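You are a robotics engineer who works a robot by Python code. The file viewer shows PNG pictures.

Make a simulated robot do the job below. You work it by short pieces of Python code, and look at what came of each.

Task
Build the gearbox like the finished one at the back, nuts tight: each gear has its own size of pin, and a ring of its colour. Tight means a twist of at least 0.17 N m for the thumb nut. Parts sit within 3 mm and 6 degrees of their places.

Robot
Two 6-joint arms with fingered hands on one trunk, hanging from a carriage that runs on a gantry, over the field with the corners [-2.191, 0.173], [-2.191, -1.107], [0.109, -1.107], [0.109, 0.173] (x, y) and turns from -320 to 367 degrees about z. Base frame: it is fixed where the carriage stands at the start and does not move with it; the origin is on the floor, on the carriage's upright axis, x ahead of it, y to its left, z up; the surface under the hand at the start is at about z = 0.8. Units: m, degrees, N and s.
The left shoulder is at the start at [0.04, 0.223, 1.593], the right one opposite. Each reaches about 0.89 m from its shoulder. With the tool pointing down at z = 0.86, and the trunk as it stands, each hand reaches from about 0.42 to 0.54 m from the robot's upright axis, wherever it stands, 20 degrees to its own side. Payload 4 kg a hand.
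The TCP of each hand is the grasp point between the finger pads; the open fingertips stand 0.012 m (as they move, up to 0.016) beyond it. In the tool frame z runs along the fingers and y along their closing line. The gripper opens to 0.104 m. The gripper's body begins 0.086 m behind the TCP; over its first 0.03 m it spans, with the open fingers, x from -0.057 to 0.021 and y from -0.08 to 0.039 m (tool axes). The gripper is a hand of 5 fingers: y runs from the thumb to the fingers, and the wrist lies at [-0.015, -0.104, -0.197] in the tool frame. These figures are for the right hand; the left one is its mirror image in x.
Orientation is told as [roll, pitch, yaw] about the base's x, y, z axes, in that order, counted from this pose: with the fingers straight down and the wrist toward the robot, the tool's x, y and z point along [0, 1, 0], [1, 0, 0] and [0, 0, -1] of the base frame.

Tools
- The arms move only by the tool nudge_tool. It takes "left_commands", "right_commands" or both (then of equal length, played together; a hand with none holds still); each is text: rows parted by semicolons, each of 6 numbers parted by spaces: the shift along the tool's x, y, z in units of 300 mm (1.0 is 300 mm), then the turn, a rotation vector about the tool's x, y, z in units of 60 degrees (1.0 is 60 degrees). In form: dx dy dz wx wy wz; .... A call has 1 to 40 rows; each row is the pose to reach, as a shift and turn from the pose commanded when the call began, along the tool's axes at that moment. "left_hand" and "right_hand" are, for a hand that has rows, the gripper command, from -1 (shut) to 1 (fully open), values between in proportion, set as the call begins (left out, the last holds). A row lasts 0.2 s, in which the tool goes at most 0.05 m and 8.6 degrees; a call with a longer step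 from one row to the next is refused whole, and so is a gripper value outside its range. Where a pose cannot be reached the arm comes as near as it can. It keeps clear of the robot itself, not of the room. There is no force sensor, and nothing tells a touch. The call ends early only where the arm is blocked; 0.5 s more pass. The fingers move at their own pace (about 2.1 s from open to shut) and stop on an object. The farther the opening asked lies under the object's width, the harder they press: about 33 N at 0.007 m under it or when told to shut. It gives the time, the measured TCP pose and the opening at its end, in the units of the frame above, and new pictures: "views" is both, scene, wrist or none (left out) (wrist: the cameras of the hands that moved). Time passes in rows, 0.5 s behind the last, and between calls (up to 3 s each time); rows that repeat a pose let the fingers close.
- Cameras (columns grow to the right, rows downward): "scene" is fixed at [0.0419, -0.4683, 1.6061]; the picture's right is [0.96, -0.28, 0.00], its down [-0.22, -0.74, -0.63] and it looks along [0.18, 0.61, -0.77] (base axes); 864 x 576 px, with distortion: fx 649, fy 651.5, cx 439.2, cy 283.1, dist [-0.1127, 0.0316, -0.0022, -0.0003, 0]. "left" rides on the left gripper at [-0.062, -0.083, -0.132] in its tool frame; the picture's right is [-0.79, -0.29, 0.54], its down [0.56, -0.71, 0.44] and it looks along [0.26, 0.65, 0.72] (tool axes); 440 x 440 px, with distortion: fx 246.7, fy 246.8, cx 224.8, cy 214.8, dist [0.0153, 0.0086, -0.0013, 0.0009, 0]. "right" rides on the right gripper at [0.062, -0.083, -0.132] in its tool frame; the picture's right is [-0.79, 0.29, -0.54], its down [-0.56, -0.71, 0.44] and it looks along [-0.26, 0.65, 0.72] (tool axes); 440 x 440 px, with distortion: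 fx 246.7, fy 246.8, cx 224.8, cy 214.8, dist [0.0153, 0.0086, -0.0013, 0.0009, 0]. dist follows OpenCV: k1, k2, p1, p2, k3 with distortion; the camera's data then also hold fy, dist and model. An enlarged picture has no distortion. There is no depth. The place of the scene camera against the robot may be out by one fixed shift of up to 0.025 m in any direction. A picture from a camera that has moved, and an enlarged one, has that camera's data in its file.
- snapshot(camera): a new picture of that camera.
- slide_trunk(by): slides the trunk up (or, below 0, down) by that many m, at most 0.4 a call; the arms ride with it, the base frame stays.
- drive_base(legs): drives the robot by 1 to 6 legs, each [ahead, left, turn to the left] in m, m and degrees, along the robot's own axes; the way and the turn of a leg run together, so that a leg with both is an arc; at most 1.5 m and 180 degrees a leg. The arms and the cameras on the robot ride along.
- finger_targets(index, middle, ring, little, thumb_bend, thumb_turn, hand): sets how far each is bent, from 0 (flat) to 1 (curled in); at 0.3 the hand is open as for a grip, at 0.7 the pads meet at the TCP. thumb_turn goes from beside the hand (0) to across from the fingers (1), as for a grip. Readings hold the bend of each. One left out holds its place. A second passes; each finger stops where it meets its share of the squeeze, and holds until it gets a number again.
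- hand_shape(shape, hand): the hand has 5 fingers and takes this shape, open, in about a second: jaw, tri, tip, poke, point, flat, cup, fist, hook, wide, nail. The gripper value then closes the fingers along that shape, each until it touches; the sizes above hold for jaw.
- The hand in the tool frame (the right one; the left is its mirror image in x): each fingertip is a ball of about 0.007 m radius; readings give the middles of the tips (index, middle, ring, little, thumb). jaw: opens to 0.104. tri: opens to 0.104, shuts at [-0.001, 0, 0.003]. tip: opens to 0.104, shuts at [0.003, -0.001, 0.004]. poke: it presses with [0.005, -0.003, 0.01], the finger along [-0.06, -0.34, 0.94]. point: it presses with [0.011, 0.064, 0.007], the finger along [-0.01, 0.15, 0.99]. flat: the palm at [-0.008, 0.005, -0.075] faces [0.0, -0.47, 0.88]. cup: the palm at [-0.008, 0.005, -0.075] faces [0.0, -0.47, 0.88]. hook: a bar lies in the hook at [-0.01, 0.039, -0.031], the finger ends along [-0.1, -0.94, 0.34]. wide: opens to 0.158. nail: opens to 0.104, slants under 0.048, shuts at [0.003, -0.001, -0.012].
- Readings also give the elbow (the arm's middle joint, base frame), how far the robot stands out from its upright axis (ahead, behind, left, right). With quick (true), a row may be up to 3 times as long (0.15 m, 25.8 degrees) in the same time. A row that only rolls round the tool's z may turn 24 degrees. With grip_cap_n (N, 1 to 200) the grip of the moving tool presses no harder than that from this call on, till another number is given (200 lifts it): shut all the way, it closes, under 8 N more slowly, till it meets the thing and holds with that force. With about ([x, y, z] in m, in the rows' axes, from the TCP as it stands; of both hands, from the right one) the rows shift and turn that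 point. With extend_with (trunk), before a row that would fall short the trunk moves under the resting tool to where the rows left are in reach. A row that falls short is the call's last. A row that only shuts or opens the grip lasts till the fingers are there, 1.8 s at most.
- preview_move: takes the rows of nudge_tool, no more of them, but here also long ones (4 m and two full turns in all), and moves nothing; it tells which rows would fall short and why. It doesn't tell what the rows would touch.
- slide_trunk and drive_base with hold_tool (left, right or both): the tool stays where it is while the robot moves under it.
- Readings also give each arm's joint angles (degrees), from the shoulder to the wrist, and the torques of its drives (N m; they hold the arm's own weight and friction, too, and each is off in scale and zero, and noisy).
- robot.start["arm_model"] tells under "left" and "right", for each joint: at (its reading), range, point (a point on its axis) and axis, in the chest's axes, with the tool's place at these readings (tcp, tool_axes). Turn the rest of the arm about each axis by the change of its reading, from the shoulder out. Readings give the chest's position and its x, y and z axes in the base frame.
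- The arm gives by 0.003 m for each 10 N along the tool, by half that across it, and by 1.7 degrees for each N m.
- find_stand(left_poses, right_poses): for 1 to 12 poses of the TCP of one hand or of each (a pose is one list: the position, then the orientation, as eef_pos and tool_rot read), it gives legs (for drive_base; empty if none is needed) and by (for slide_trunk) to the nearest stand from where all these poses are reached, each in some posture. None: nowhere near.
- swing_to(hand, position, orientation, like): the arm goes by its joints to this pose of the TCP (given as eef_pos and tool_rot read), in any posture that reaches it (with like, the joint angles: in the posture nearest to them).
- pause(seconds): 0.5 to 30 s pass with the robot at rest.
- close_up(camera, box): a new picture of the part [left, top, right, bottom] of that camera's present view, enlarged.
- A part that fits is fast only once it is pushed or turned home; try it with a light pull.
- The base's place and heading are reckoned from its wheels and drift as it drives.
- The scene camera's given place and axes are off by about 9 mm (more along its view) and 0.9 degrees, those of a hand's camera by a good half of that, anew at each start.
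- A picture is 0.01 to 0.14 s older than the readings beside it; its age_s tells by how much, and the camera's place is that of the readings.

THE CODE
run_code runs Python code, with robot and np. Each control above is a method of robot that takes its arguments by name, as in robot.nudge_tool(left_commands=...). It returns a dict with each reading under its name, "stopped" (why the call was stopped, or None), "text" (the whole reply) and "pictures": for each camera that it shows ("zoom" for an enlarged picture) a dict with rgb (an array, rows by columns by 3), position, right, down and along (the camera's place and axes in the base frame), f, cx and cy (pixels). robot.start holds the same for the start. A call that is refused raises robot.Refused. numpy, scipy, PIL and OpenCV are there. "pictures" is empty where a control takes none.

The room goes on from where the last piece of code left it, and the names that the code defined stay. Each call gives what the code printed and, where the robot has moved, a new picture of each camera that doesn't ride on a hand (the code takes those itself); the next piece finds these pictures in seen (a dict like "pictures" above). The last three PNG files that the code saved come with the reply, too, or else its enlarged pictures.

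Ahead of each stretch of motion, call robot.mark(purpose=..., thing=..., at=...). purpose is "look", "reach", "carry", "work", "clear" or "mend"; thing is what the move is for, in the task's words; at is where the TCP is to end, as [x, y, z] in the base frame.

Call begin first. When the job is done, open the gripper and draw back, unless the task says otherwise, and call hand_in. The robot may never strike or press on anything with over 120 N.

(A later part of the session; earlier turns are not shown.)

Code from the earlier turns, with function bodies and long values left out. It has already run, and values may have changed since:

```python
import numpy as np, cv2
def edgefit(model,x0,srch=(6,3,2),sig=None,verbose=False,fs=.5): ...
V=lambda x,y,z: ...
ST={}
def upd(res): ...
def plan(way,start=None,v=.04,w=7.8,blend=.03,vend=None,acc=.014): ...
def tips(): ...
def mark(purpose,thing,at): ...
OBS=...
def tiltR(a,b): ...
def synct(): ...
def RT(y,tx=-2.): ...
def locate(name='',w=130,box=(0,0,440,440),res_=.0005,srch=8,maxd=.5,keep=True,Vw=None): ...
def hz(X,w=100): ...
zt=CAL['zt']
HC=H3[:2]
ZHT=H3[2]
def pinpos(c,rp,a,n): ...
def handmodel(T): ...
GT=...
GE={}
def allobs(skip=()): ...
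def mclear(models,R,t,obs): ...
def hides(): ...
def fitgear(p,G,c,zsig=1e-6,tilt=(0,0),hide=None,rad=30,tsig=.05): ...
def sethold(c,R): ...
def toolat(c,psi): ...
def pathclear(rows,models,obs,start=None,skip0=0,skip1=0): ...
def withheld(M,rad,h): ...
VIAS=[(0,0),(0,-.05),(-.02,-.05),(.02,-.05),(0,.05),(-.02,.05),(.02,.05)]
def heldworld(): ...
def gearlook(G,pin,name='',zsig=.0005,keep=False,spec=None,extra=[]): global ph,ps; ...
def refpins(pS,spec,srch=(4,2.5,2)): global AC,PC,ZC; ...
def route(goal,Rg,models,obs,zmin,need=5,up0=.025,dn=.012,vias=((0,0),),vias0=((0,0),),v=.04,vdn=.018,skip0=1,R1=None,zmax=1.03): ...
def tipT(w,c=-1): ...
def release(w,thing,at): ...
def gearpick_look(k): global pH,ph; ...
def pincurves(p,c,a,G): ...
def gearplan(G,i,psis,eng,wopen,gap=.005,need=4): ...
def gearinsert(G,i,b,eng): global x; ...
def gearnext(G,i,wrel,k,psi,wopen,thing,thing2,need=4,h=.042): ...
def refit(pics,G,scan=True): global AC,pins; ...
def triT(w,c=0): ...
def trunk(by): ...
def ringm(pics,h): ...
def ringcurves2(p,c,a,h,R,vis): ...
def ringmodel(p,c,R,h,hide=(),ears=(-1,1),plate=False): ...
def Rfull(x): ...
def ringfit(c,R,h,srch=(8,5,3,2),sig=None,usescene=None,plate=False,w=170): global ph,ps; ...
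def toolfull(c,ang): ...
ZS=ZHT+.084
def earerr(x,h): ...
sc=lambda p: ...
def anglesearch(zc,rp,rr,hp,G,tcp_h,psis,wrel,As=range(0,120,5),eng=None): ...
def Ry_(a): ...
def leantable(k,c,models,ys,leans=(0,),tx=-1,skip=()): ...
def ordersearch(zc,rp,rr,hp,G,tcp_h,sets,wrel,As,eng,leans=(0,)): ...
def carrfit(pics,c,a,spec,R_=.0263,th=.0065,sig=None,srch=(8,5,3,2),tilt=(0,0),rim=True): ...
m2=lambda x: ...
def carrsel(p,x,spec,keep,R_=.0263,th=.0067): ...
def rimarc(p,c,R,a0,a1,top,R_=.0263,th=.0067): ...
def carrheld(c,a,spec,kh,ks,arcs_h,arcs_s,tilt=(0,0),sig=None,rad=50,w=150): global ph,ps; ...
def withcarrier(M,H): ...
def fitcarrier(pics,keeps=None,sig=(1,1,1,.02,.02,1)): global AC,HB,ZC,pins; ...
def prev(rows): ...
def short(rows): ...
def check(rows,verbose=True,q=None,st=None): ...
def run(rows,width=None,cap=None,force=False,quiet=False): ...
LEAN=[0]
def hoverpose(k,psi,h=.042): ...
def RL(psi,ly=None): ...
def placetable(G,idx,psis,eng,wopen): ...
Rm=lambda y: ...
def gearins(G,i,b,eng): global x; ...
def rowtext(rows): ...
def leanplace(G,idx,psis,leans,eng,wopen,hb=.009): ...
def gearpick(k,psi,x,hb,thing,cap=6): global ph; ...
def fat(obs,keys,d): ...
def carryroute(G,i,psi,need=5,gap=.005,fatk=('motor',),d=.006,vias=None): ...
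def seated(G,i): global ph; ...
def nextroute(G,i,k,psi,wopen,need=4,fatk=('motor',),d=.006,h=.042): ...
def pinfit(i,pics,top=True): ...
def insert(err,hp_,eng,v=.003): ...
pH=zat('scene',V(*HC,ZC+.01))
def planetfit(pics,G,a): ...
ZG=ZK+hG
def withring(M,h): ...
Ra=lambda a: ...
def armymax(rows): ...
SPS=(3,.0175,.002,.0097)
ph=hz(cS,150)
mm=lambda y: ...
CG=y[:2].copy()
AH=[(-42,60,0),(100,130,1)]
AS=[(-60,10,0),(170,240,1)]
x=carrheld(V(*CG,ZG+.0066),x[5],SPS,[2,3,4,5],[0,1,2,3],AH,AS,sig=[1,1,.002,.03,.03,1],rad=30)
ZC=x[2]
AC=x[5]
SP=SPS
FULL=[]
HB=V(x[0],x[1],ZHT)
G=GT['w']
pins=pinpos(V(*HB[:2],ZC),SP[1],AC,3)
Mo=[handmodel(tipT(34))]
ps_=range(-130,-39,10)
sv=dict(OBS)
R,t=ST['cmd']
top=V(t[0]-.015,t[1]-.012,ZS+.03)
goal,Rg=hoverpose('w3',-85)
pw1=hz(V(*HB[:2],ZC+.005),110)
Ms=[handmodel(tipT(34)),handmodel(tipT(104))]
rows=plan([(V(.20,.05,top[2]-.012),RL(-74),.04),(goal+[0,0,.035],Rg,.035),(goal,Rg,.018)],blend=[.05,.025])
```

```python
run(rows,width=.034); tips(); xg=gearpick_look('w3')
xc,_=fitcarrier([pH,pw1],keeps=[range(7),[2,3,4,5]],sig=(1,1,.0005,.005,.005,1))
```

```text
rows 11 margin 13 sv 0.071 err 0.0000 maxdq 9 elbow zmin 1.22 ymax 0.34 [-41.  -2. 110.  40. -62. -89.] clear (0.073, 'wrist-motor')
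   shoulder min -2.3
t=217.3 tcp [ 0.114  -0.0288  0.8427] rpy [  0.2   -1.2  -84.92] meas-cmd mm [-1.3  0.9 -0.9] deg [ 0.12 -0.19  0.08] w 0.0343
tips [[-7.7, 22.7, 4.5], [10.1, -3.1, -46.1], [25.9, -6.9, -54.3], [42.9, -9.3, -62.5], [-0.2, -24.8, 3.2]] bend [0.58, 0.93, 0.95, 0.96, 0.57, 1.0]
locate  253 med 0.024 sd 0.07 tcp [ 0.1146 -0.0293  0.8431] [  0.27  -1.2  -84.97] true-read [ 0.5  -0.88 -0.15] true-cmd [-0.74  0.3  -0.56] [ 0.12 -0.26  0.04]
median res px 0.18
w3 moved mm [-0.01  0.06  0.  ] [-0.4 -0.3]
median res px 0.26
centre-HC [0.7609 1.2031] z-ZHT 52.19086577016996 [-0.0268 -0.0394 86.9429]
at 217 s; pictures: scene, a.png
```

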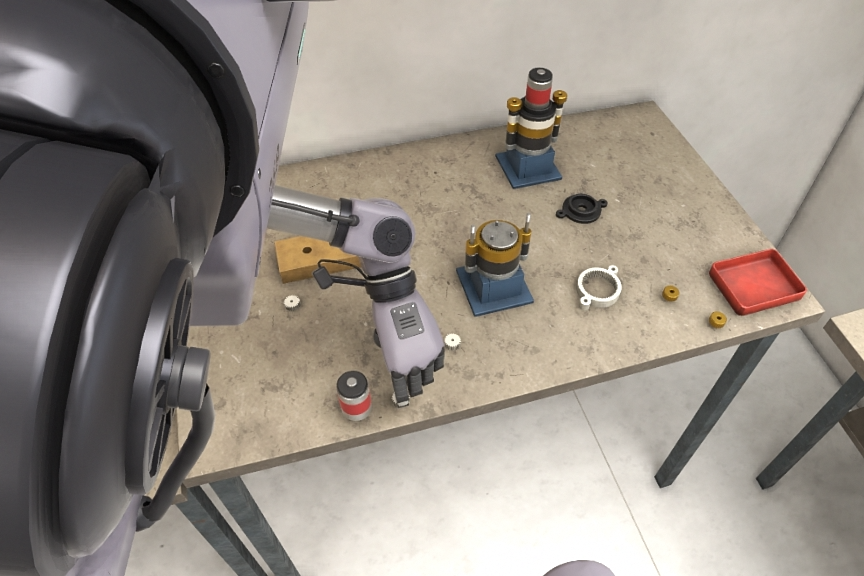

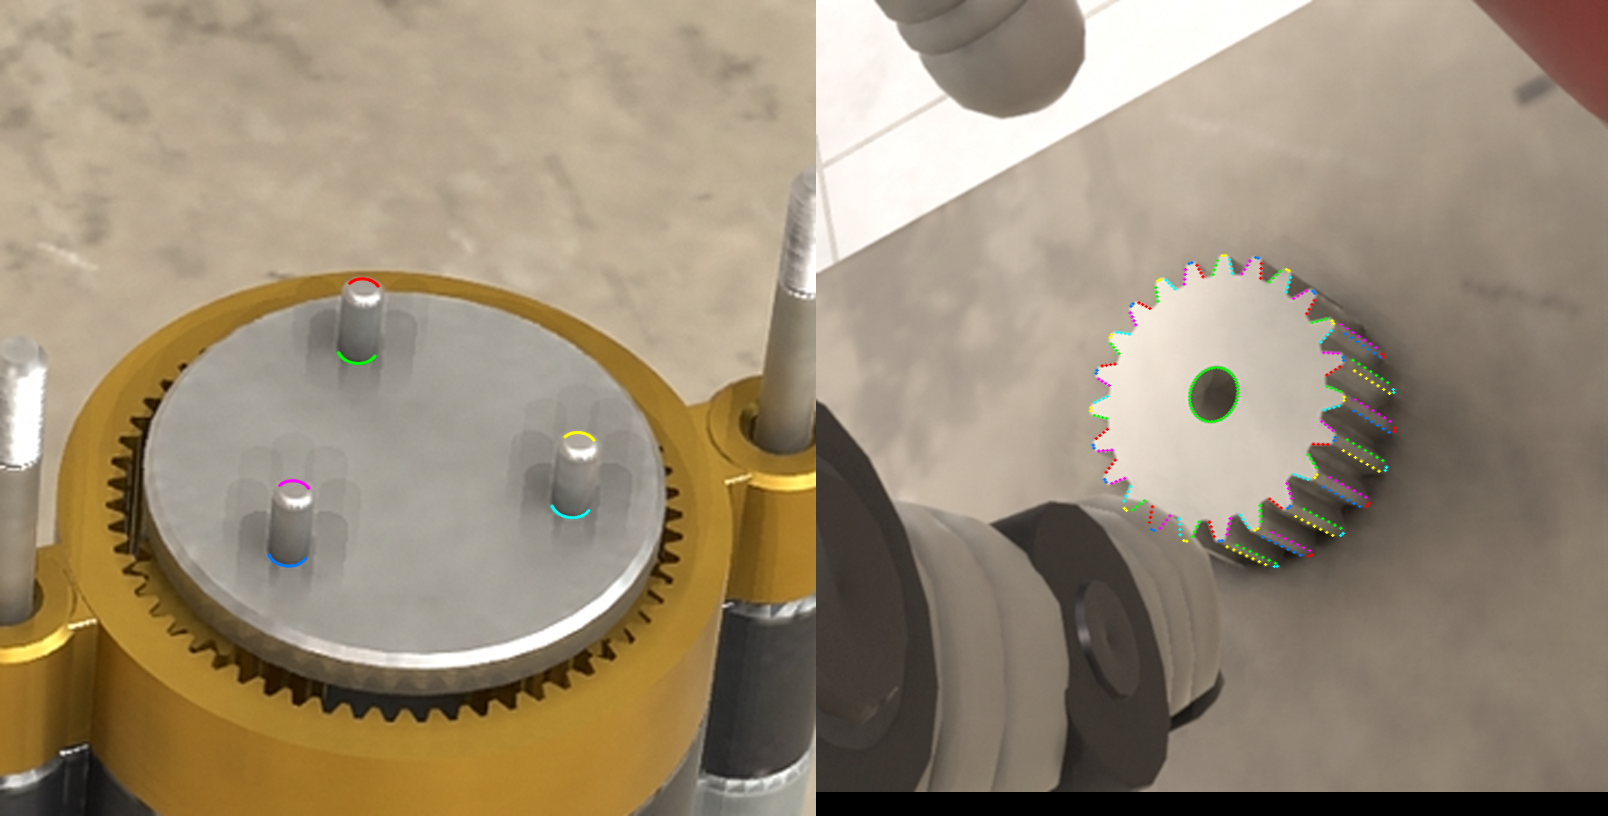

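```python
xz,_=fitgear(ph,G,GE['w3']['c'],zsig=1,hide=[(-85+165,30)]); print('depth check',(xz[:3]-xg[:3])*1e3)
ZC=xc[2]; AC=xc[5]; HB=V(xc[0],xc[1],ZHT); pins=pinpos(V(*HB[:2],ZC),SP[1],AC,3)
x=gearpick('w3',-85,xg,.0070,'white gear')
xz,_=fitgear(ph,G,x[:3],zsig=1); print('depth check',(xz[:3]-x[:3])*1e3)
placetable(G,(0,),range(-90,-69,5),.0055,28)
rows=carryroute(G,0,-80,need=5,fatk=('motor','studA'),d=.008)
```

```text
median res px 0.17
depth check [-0.1863  0.2146  0.4523]
clear (23, 'motor')
rows 4 margin 21 sv 0.115 err 0.0000 maxdq 2 elbow zmin 1.21 ymax 0.10 [-38.  -2. 102.  42. -59. -93.] clear (0.052, 'wrist-motor')
   shoulder min -2.0
t=218.5 tcp [ 0.1145 -0.0295  0.8119] rpy [ -0.5   -0.8  -84.92] meas-cmd mm [-0.3  0.1 -0.1] deg [0.45 0.54 0.07] w 0.0344
rows 1 margin 21 sv 0.115 err 0.0000 maxdq 1 elbow zmin 1.21 ymax 0.10 [-38.  -2. 102.  42. -59. -93.] clear (0.052, 'wrist-motor')
   shoulder min -1.6
t=220.2 tcp [ 0.114  -0.0292  0.812 ] rpy [ -0.5   -0.8  -84.92] meas-cmd mm [-0.8  0.4 -0. ] deg [0.45 0.54 0.07] w 0.0154
tips [[-7.4, 14.5, 3.8], [9.9, -4.2, -52.1], [26.4, -7.0, -59.3], [42.3, -9.4, -66.1], [1.7, -18.1, 3.4]] bend [0.65, 0.96, 0.98, 0.99, 0.64, 1.0]
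locate  183 med 0.029 sd 0.07 tcp [ 0.1147 -0.0291  0.8132] [ -0.28  -0.87 -85.  ] true-read [ 0.27 -0.79 -1.1 ] true-cmd [-0.16  0.38  1.19] [ 0.4   0.32 -0.01]
median res px 0.23
shift [1.59 1.1  0.  ] tilt [ 0.7 -0.7]
held [-1.3859 -1.0063  1.5946] ball z 8.211588727158325
median res px 0.23
depth check [-0.2056  0.247   0.4141]
pin0: -90:[6 2 j51] -85:[6 4 j52] -80:[7 6 j53] -75:[8 6 j53] -70:[10 4 j53]
route z 0.958 ((0, 0), (0, -0.065)) clear (11, 'pin0', 11) rows 12
rows 12 margin 15 sv 0.079 err 0.0000 maxdq 9 elbow zmin 1.21 ymax 0.34 [-31.  51. 110.  82. -53. -67.] clear (0.059, 'wrist-motor')
   shoulder min -2.0
[(27, 'motor'), (34, 'motor'), (47, 'motor'), (66, 'motor'), (99, ''), (87, 'studA'), (53, 'studA'), (29, 'studA'), (20, 'pin1'), (13, 'pin1'), (14, 'pin0'), (11, 'pin0')]
at 220 s; pictures: scene, b.png
```

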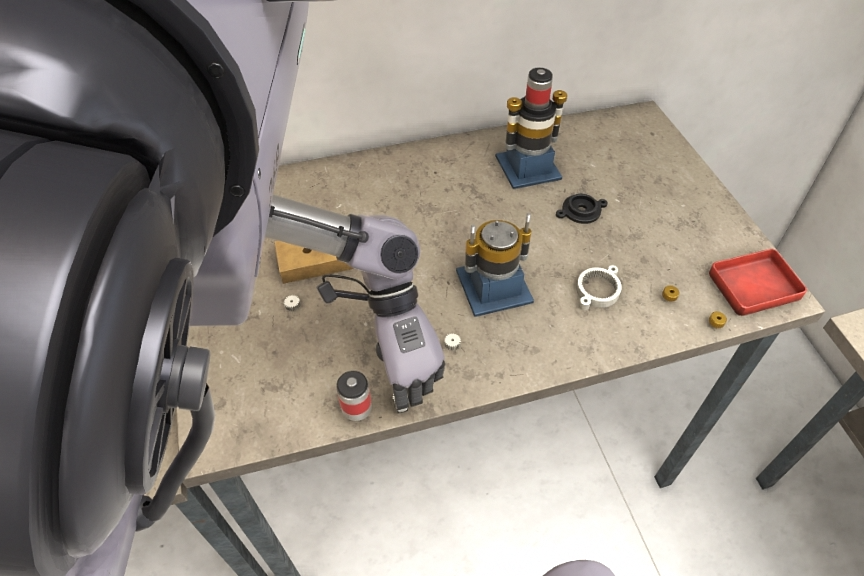

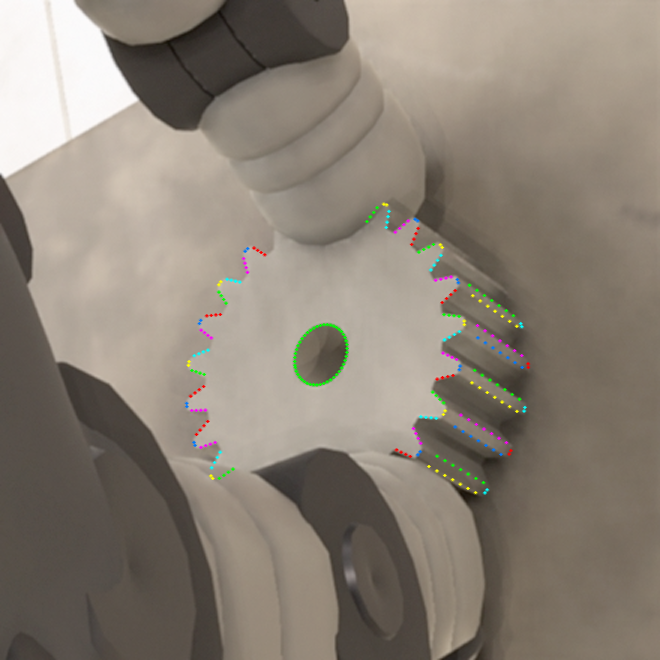

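```python
GT['w'].update(ro=.01242,hm=.00993,rb=.00235)
mark('carry','white gear',rows[-1][1]-[0,0,.011]); run(rows); tips()
x,b=gearlook(G,pins[0],spec=SP)
```

```text
rows 12 margin 15 sv 0.079 err 0.0000 maxdq 9 elbow zmin 1.21 ymax 0.34 [-31.  51. 110.  82. -53. -67.] clear (0.059, 'wrist-motor')
   shoulder min -2.0
t=223.1 tcp [0.3115 0.1499 0.9472] rpy [ -1.1   -2.   -80.32] meas-cmd mm [ 0.5  0.8 -2.9] deg [-0.51 -0.06 -0.34] w 0.014
tips [[-6.9, 14.6, 4.9], [10.1, -3.5, -53.9], [27.6, -5.3, -62.3], [42.1, -7.8, -66.7], [0.1, -17.3, 3.3]] bend [0.64, 0.97, 0.99, 1.0, 0.64, 1.0]
locate  631 med 0.029 sd 0.04 tcp [0.3119 0.1473 0.9483] [ -1.02  -2.04 -80.43] true-read [ 0.78 -1.61  0.59] true-cmd [ 0.87 -1.7  -1.77] [-0.53 -0.14 -0.44]
median res px 0.20
in tool [-1.68 -0.71  2.98] was [-1.39 -1.01  1.59] tilt [0.6 0.6] bottom-pin base mm [ 0.53 -1.99 11.55]
at 223 s; pictures: scene, a.png
```

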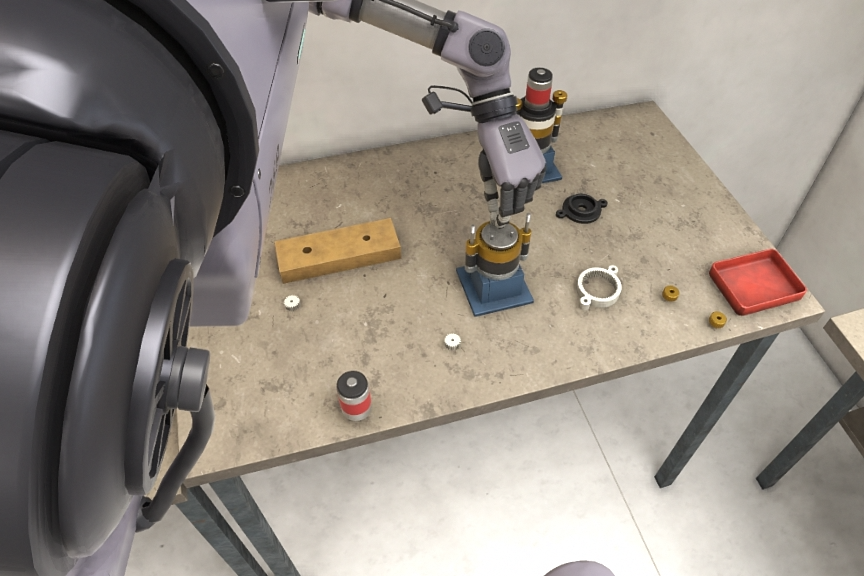

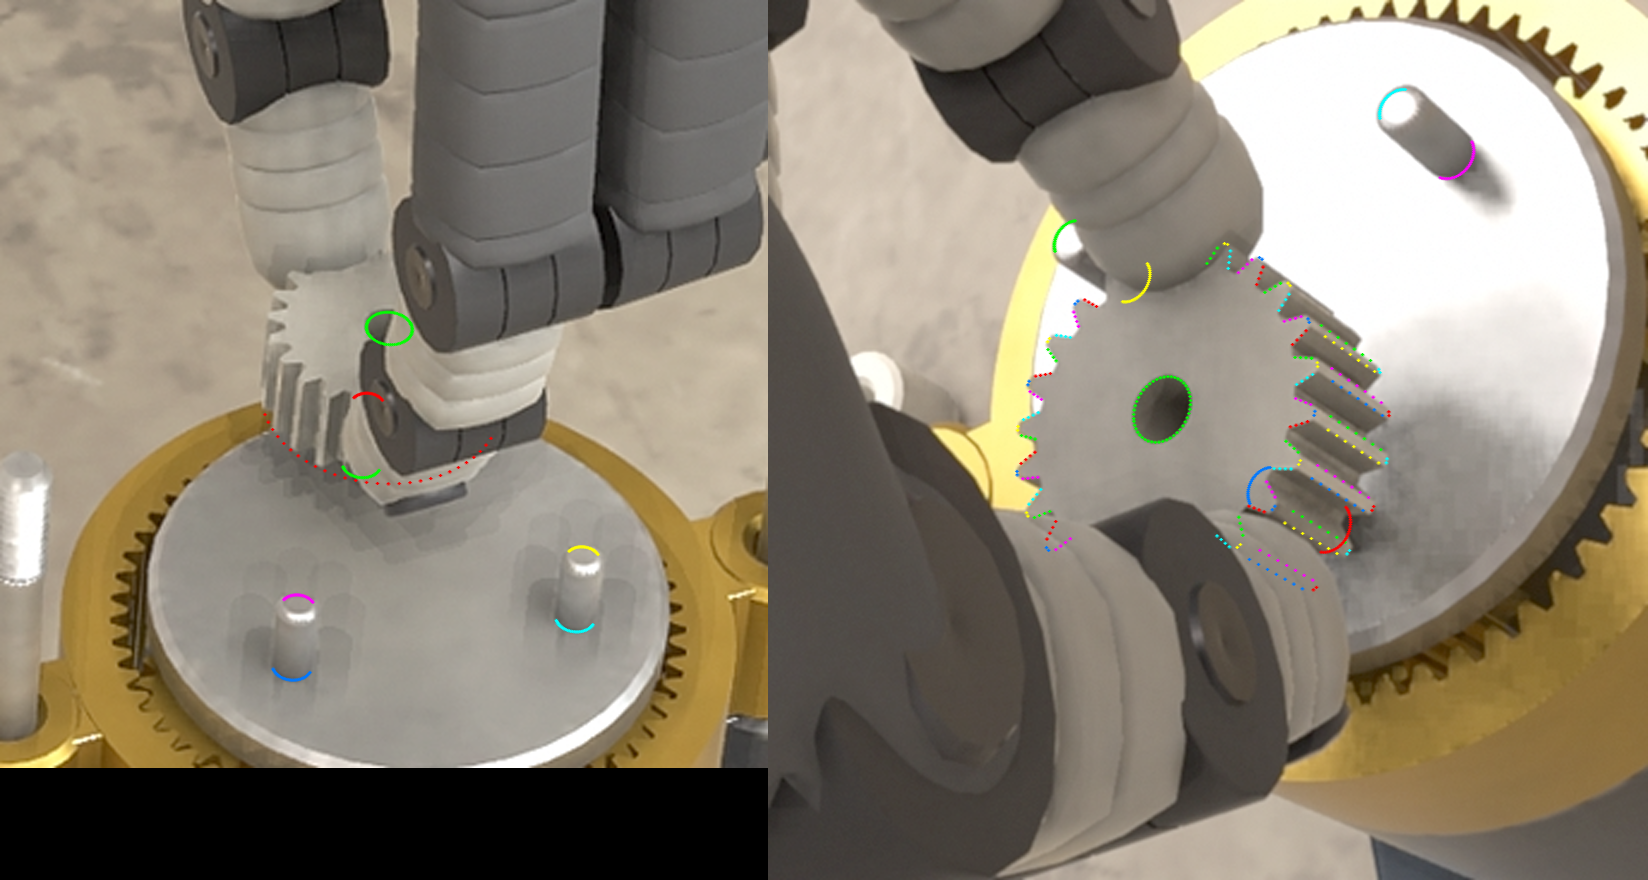

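```python
def align(G,i,b,k=.8,dz=0):
    global x
    err=b-pins[i]; sethold(x[:3],tiltR(*x[3:5])); synct(); R,t=ST['cmd']
    run([(R,t+V(-err[0]*k,-err[1]*k,dz))]); x,b=gearlook(G,pins[i],spec=SP); return b
b=align(G,0,b)
```

```text
rows 1 margin 35 sv 0.083 err 0.0000 maxdq 0 elbow zmin 1.29 ymax 0.34 [-30.  50. 109.  83. -53. -69.] clear (0.106, 'wrist-studB')
   shoulder min 50.5
t=223.7 tcp [0.3103 0.1514 0.9473] rpy [ -1.1   -1.9  -80.32] meas-cmd mm [-1.2  2.5 -1. ] deg [0.12 0.1  0.1 ] w 0.014
locate  614 med 0.031 sd 0.04 tcp [0.3109 0.1508 0.9479] [ -1.01  -1.9  -80.43] true-read [ 0.47 -1.05  1.11] true-cmd [-0.49  1.84 -0.38] [0.14 0.01 0.  ]
median res px 0.20
in tool [-1.72 -0.78  2.87] was [-1.68 -0.71  2.98] tilt [0.8 0.6] bottom-pin base mm [-0.44  1.54 11.29]
at 224 s; pictures: scene, a.png
```

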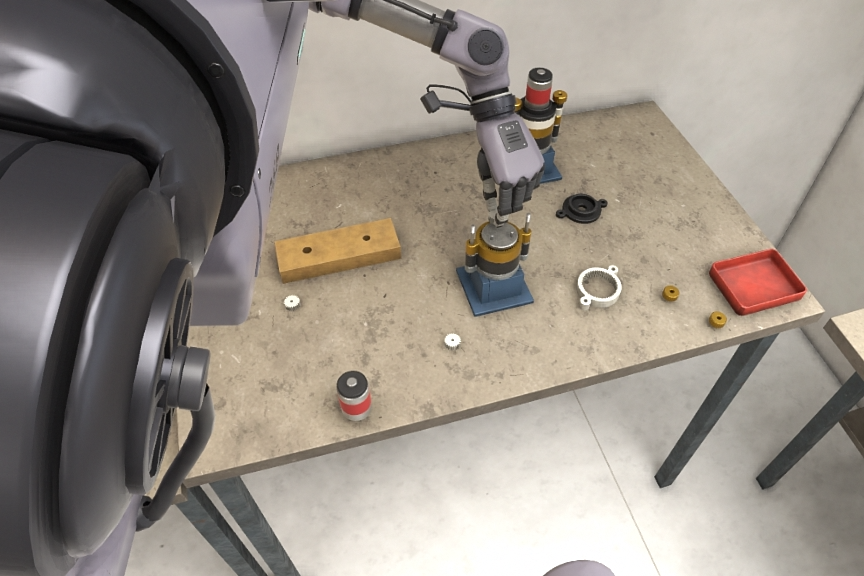

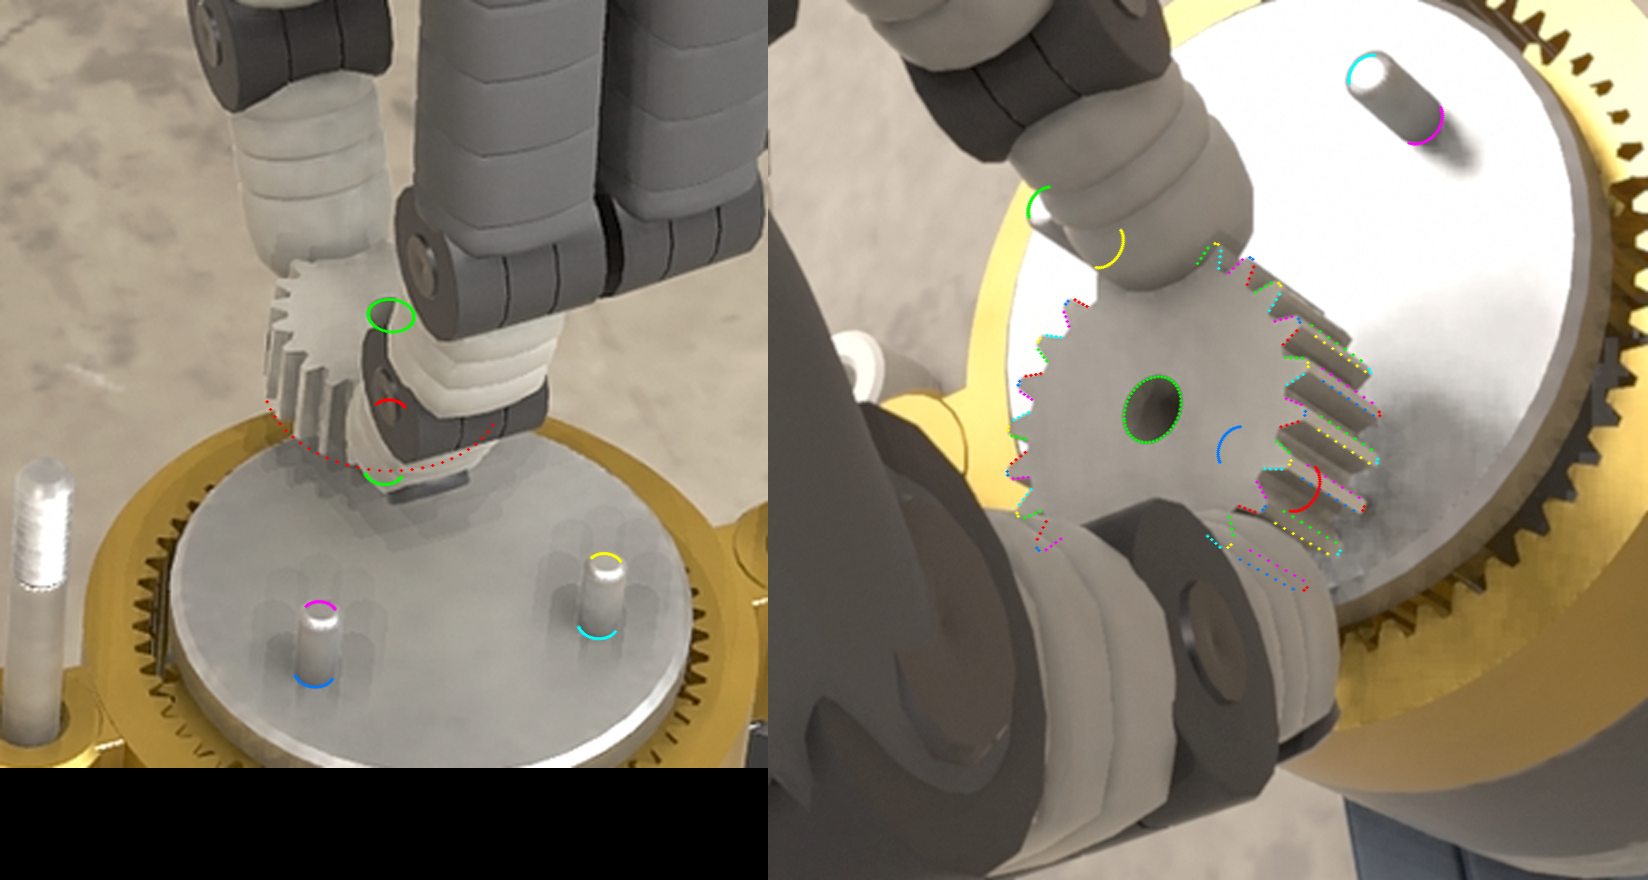

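```python
b=align(G,0,b,k=.95,dz=-.0006)
```

```text
rows 1 margin 35 sv 0.084 err 0.0000 maxdq 1 elbow zmin 1.29 ymax 0.34 [-30.  50. 109.  82. -53. -69.] clear (0.105, 'wrist-studB')
   shoulder min 50.2
t=224.2 tcp [0.3122 0.1497 0.9466] rpy [ -1.1   -1.9  -80.42] meas-cmd mm [ 0.8  0.4 -0.7] deg [-0.01  0.09  0.  ] w 0.014
locate  627 med 0.030 sd 0.04 tcp [0.3117 0.1492 0.9479] [ -1.02  -1.94 -80.44] true-read [-1.   -1.36  0.83] true-cmd [ 0.33 -0.14  0.55] [-0.04  0.   -0.01]
median res px 0.21
in tool [-1.71 -0.76  2.9 ] was [-1.72 -0.78  2.87] tilt [0.7 0.6] bottom-pin base mm [ 0.32 -0.09 11.21]
at 224 s; pictures: scene, a.png
```

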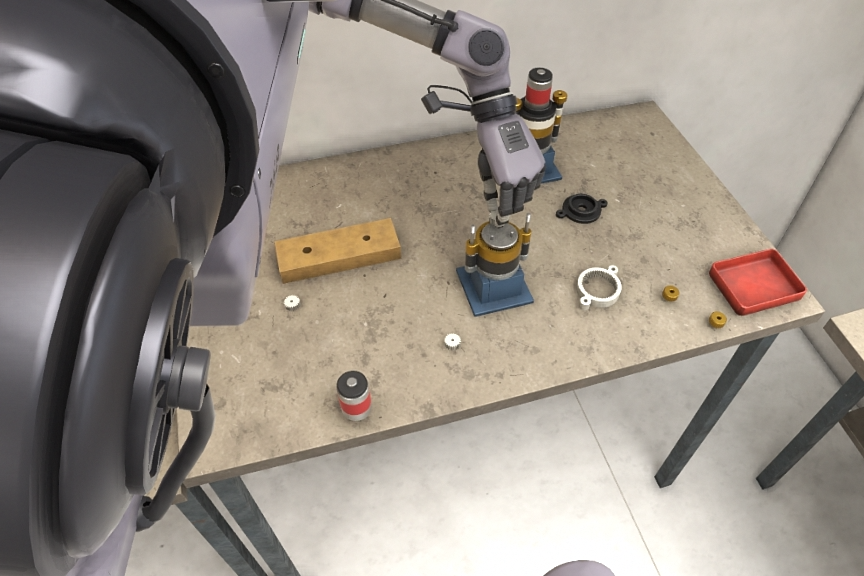

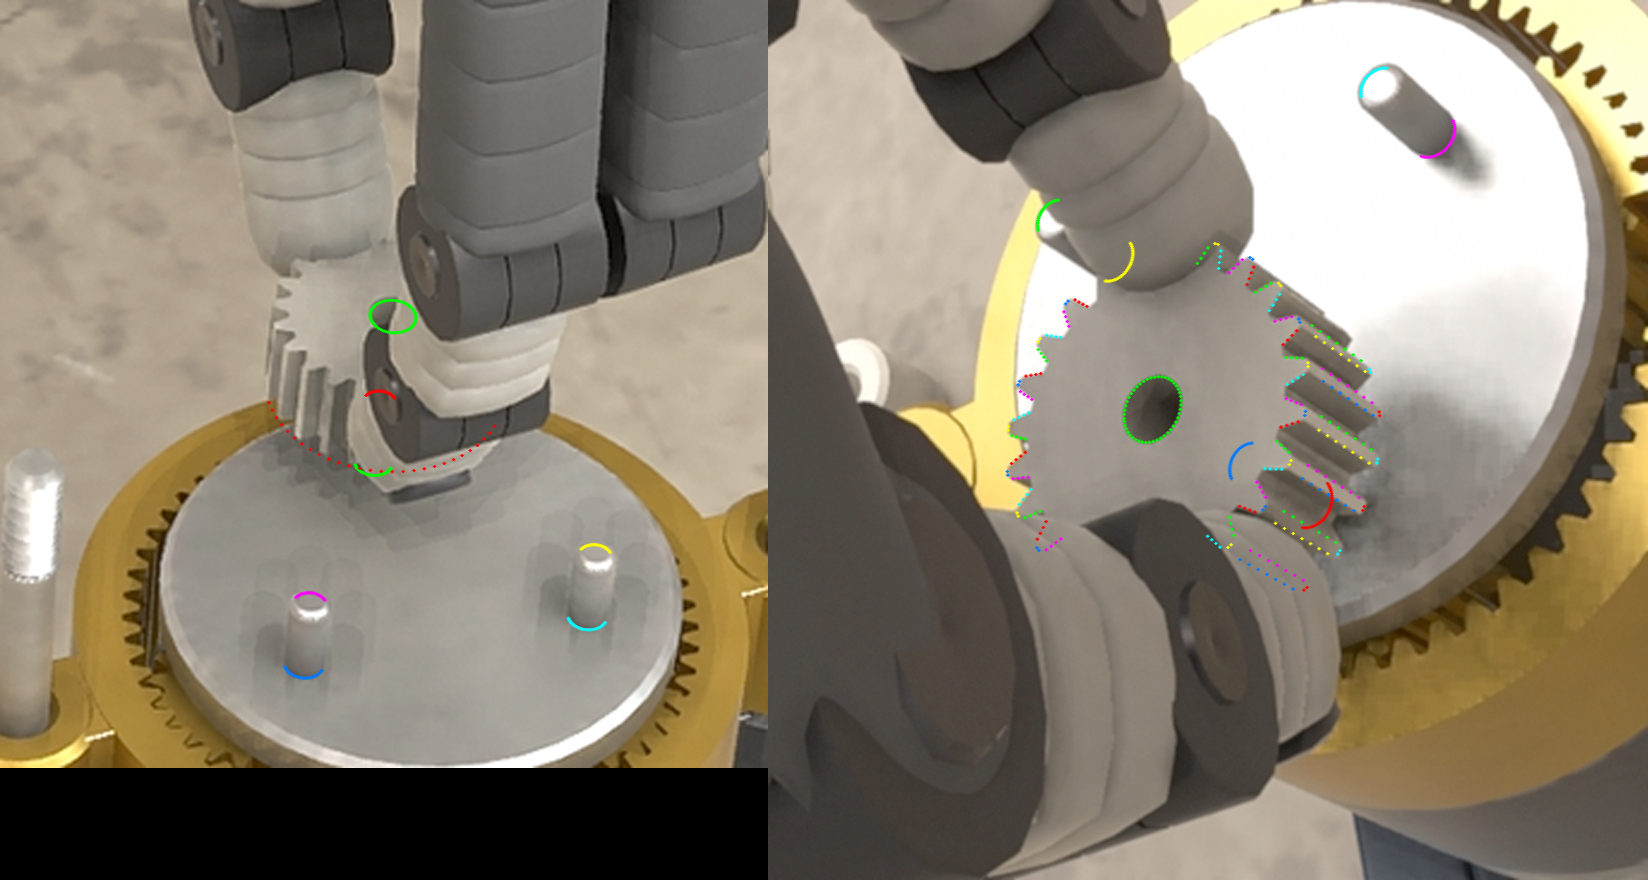

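```python
def gearins(G,i,b,eng,shift=(0,0)):
    global x
    err=b-pins[i]; sethold(x[:3],tiltR(*x[3:5])); synct(); R,t=ST['cmd']; d=V(-err[0],-err[1],0); gap=err[2]-SP[3]
    run(plan([(t+d-[0,0,max(gap-.001,.0005)],R,.002),(t+d-[0,0,gap+.004],R,.0025),(t+d+V(*shift,-gap-eng),R,.002)],blend=.001)); tips()
    x,b=gearlook(G,pins[i],spec=SP); return b
b=gearins(G,0,b,.008,shift=(-.0002,-.001))
```

```text
rows 5 margin 35 sv 0.084 err 0.0000 maxdq 1 elbow zmin 1.28 ymax 0.34 [-29.  48. 107.  81. -55. -70.] clear (0.097, 'wrist-studB')
   shoulder min 48.0
t=225.5 tcp [0.3095 0.149  0.9385] rpy [ -1.2   -1.9  -79.92] meas-cmd mm [-1.7  0.7  0.1] deg [0.01 0.19 0.51] w 0.0139
tips [[-6.9, 14.6, 4.9], [10.6, -3.0, -53.4], [27.3, -5.6, -60.7], [42.6, -9.2, -66.4], [0.5, -18.5, 4.1]] bend [0.64, 0.97, 0.99, 1.0, 0.64, 1.0]
locate  421 med 0.034 sd 0.06 tcp [0.3108 0.1483 0.9381] [ -1.07  -1.91 -79.96] true-read [1.86 0.78 1.32] true-cmd [-0.33  0.05 -0.28] [0.02 0.05 0.48]
median res px 0.19
in tool [-1.16 -1.06  2.91] was [-1.71 -0.76  2.9 ] tilt [0.6 0.5] bottom-pin base mm [-0.03 -0.6   1.38]
at 226 s; pictures: scene, a.png
```

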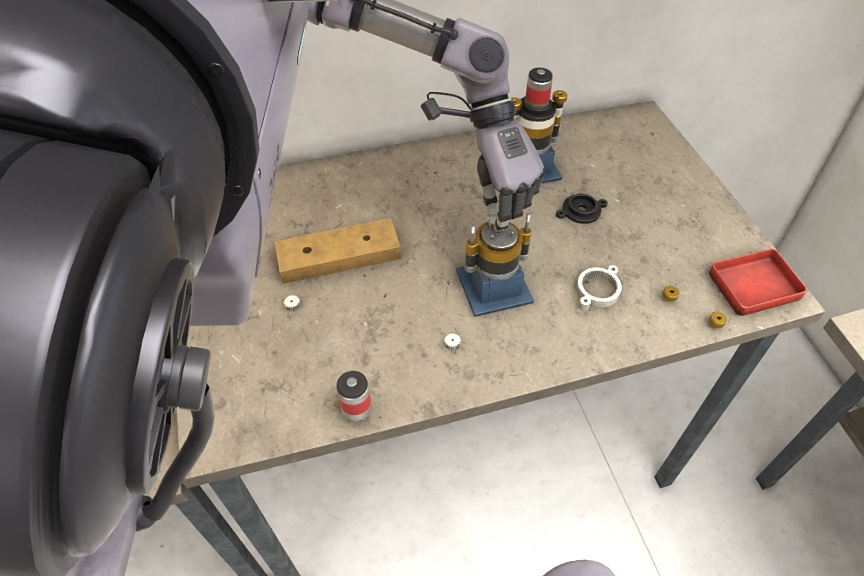

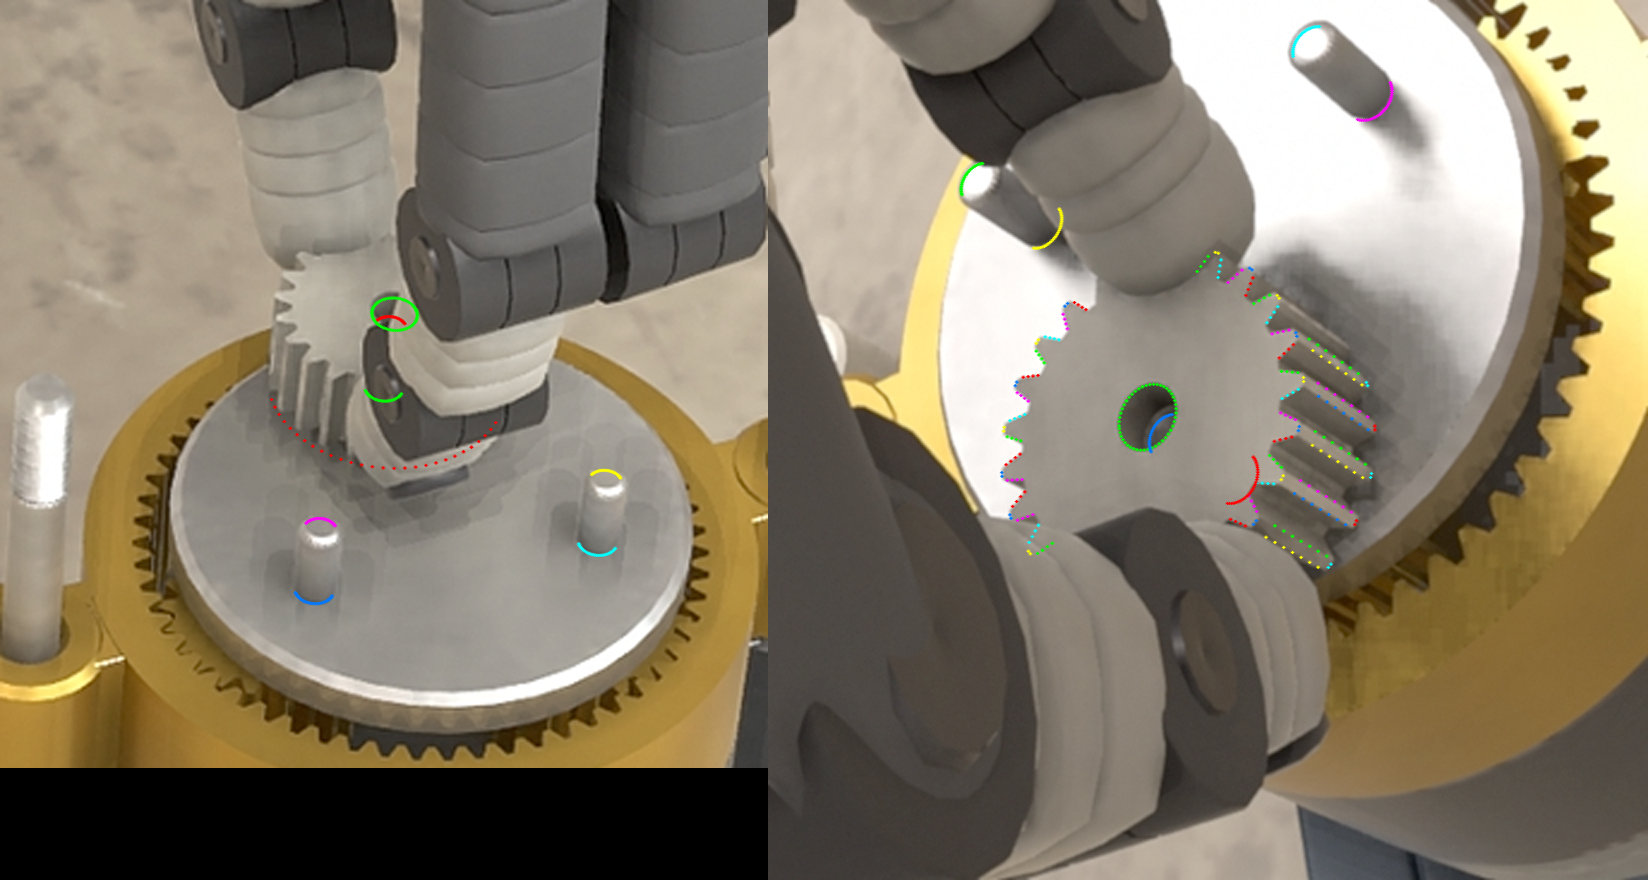

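```python
rows=nextroute(G,0,'w1',-135,.034,need=5,fatk=('motor','studA'),d=.006)
release(.026,'white gear',rows[1][1])
if seated(G,0):
    mark('reach','white gear',rows[-1][1]); run(rows,width=.034); xg=gearpick_look('w1')
```

```text
route z 0.959 ((-0.02, 0.05), (0, 0)) clear (7, 'studA', 2) rows 14
rows 14 margin 3 sv 0.041 err 0.0000 maxdq 12 elbow zmin 1.29 ymax 0.39 [ -53.   27.  104.   58.  -71. -131.] clear (0.105, 'wrist-studB')
   shoulder min 27.3
[(7, 'pin0'), (15, 'pin0'), (17, 'studA'), (31, 'studA'), (48, 'studA'), (67, 'studA'), (99, ''), (99, ''), (99, ''), (82, 'blk30'), (64, 'blk20'), (49, 'blk10'), (32, 'w1'), (23, 'w1')]
rows 1 margin 37 sv 0.088 err 0.0000 maxdq 0 elbow zmin 1.28 ymax 0.33 [-29.  48. 107.  81. -54. -70.] clear (0.097, 'wrist-studB')
   shoulder min 48.0
t=227.0 tcp [0.3098 0.149  0.9389] rpy [ -1.1   -2.   -79.92] meas-cmd mm [-1.1  0.7  0.8] deg [-0.1   0.02  0.04] w 0.0252
tips [[-7.2, 18.5, 5.7], [10.7, -3.5, -47.1], [26.2, -6.8, -56.6], [42.3, -9.9, -62.1], [-0.3, -20.7, 2.4]] bend [0.6, 0.93, 0.95, 0.96, 0.59, 1.0]
locate  475 med 0.034 sd 0.05 tcp [0.3109 0.1477 0.9381] [ -1.04  -1.92 -79.97] true-read [1.66 0.15 0.97] true-cmd [ 0.03 -0.66 -0.02] [-0.01 -0.03 -0.01]
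median res px 0.22
seated top-pin base [-0.0564 -0.7844  9.5631] [0.2533 0.1616]
rows 14 margin 3 sv 0.041 err 0.0000 maxdq 12 elbow zmin 1.29 ymax 0.39 [ -53.   27.  104.   58.  -71. -131.] clear (0.105, 'wrist-studB')
   shoulder min 27.3
t=230.2 tcp [-0.008   0.1815  0.8431] rpy [  -0.1    -1.3  -135.22] meas-cmd mm [ 1.6  0.3 -0.5] deg [ 0.07  0.07 -0.22] w 0.0339
locate  572 med 0.023 sd 0.03 tcp [-0.0092  0.1811  0.8444] [  -0.15   -1.36 -135.27] true-read [ 0.52 -1.66  0.47] true-cmd [ 0.35 -0.06  0.8 ] [ 0.06  0.15 -0.27]
median res px 0.20
w1 moved mm [-0.1   0.13  0.  ] [-0.3  0.1]
at 230 s; pictures: scene, b.png, a.png
```

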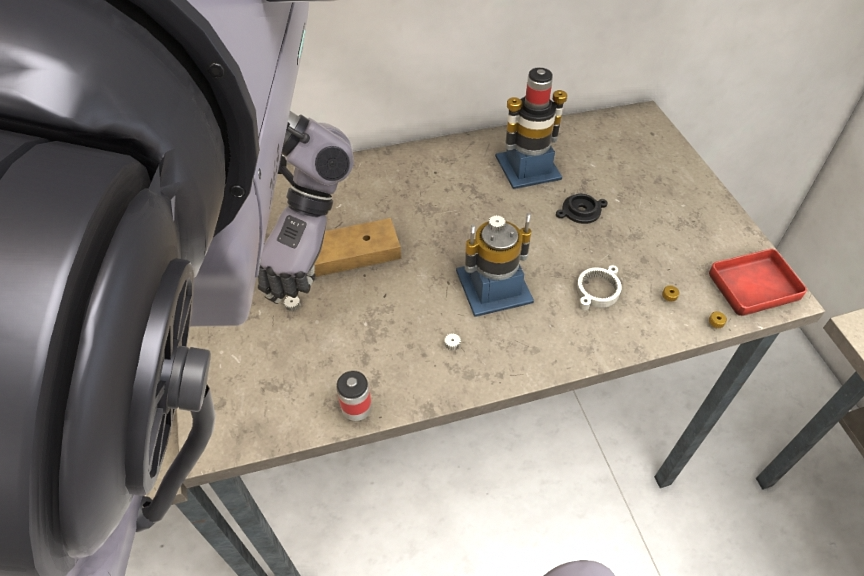

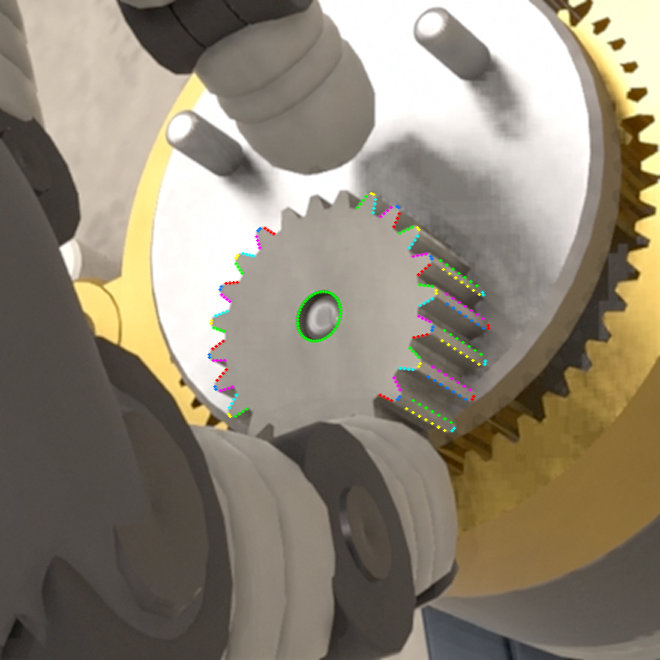

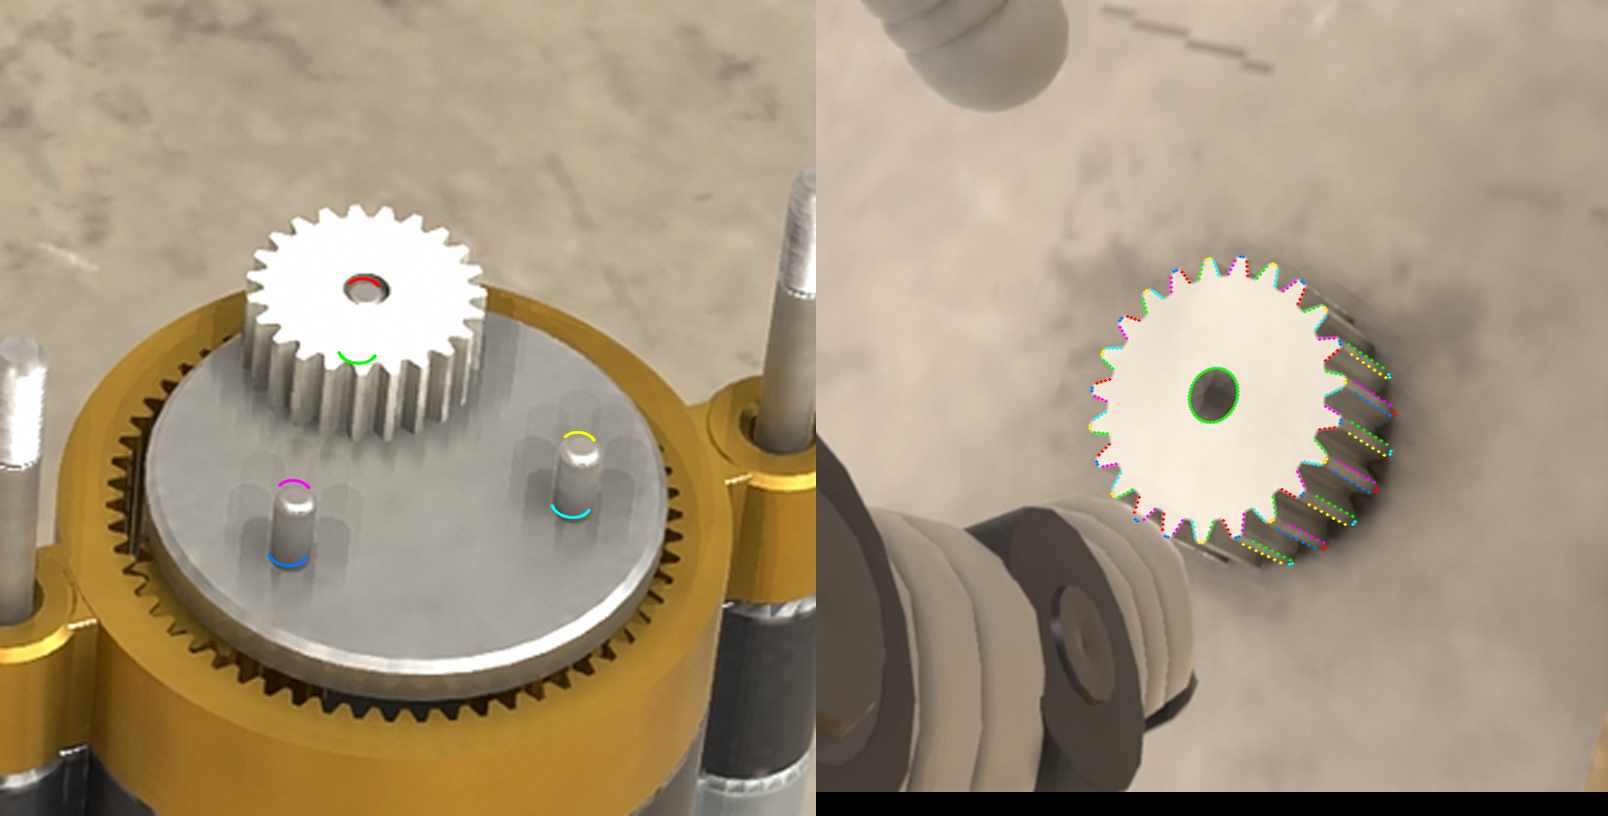

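```python
def refit2(p,free):
    global HB,AC,pins
    def m(y):
        xx=np.r_[y[0],y[1],ZC,0,0,y[2]]; return [(p,q) for q in carrsel(p,xx,SP,[k for i in free for k in (2*i,2*i+1)])+[rimarc(p,xx[:3],np.eye(3),-50,50,0)]]
    y=edgefit(m,[*HB[:2],AC],srch=(6,4,2),verbose=True); HB=V(y[0],y[1],ZHT); AC=y[2]; pins=pinpos(V(*HB[:2],ZC),SP[1],AC,3); print('centre-HC',(y[:2]-HC)*1e3,np.degrees(AC))
    for i in free: pins[i]=pinfit(i,[(p,1)])
    for i,q in enumerate(pins): OBS['pin%d'%i]=(q[:2],G['ro'],ZC+G['h']) if i in FULL else (q[:2],SP[2],ZC+SP[3])
refit2(pH,(1,2))
x=gearpick('w1',-135,xg,.0075,'white gear')
def carryroute(G,i,psi,need=5,gap=.005,fatk=('motor',),d=.006,vias=None):
    Mh=withheld(handmodel(np.array(ST['rd']['left_fingertips'])*1e3),G['ro'],G['h'])
    goal,Rg=toolat(pins[i]+[0,0,SP[3]+G['h']+gap],psi)
    rows=route(goal,Rg,[Mh],fat(allobs(),fatk,d),goal[2]+.014,need=need,dn=.004,vias=vias or VIAS+[(-.02,-.065),(0,-.065)],R1=lambda y:toolat(V(0,0,0),y)[1],vdn=.006); check(rows)
    print([mclear([Mh],*r,allobs()) for r in rows]); return rows
placetable(G,(2,),range(-125,-104,5),.007,28)
rows=carryroute(G,2,-115,need=5,gap=.0055,fatk=('motor','studA'),d=.008)
```

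```text
median res px 0.24
centre-HC [0.6554 0.3244] 87.1569527812414
median res px 0.19
pin moved [0.009  0.0358]
median res px 0.28
pin moved [0.0183 0.0273]
clear (25, 'blk10')
rows 4 margin 14 sv 0.117 err 0.0000 maxdq 2 elbow zmin 1.26 ymax 0.26 [ -48.   24.   96.   57.  -72. -136.] clear (0.158, 'arm-studA')
   shoulder min 23.8
t=231.5 tcp [-0.0105  0.1834  0.8116] rpy [   0.1    -1.3  -134.92] meas-cmd mm [-0.5  1.7 -0.9] deg [-0.07 -0.07  0.08] w 0.034
rows 1 margin 18 sv 0.122 err 0.0000 maxdq 0 elbow zmin 1.26 ymax 0.25 [ -48.   24.   96.   57.  -72. -136.] clear (0.158, 'arm-studA')
   shoulder min 23.7
t=232.8 tcp [-0.0085  0.1853  0.8127] rpy [   0.1    -0.8  -134.92] meas-cmd mm [1.5 3.6 0.2] deg [ 0.28 -0.42  0.08] w 0.0126
tips [[-6.3, 11.1, 3.9], [9.5, -4.5, -48.9], [26.3, -7.0, -57.6], [41.6, -10.4, -64.5], [1.4, -18.4, 3.0]] bend [0.66, 0.94, 0.96, 0.98, 0.64, 1.0]
locate  497 med 0.025 sd 0.03 tcp [-0.0089  0.184   0.8136] [   0.22   -0.94 -135.01] true-read [ 1.37 -0.27  0.05] true-cmd [1.15 2.27 1.07] [ 0.1  -0.42 -0.01]
median res px 0.13
shift [-3.12  3.32 -0.  ] tilt [-0.2 -3.3]
held [-6.9709  1.8154  1.9797] ball z 8.556859364406755
pin2: -125:[-3 15 j32] -120:[-1 13 j34] -115:[1 11 j36] -110:[3 9 j38] -105:[5 7 j39]
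Traceback (most recent call last):
  File "code170", line 16, in <module>
    rows=carryroute(G,2,-115,need=5,gap=.0055,fatk=('motor','studA'),d=.008)
  File "code170", line 13, in carryroute
    rows=route(goal,Rg,[Mh],fat(allobs(),fatk,d),goal[2]+.014,need=need,dn=.004,vias=vias or VIAS+[(-.02,-.065),(0,-.065)],R1=lambda y:toolat(V(0,0,0),y)[1],vdn=.006); check(rows)
  File "code69", line 20, in route
    if not res: raise RuntimeError('no route')
                ^^^^^^^^^^^^^^^^^^^^^^^^^^^^^^
RuntimeError: no route
at 233 s; pictures: scene, b.png
```

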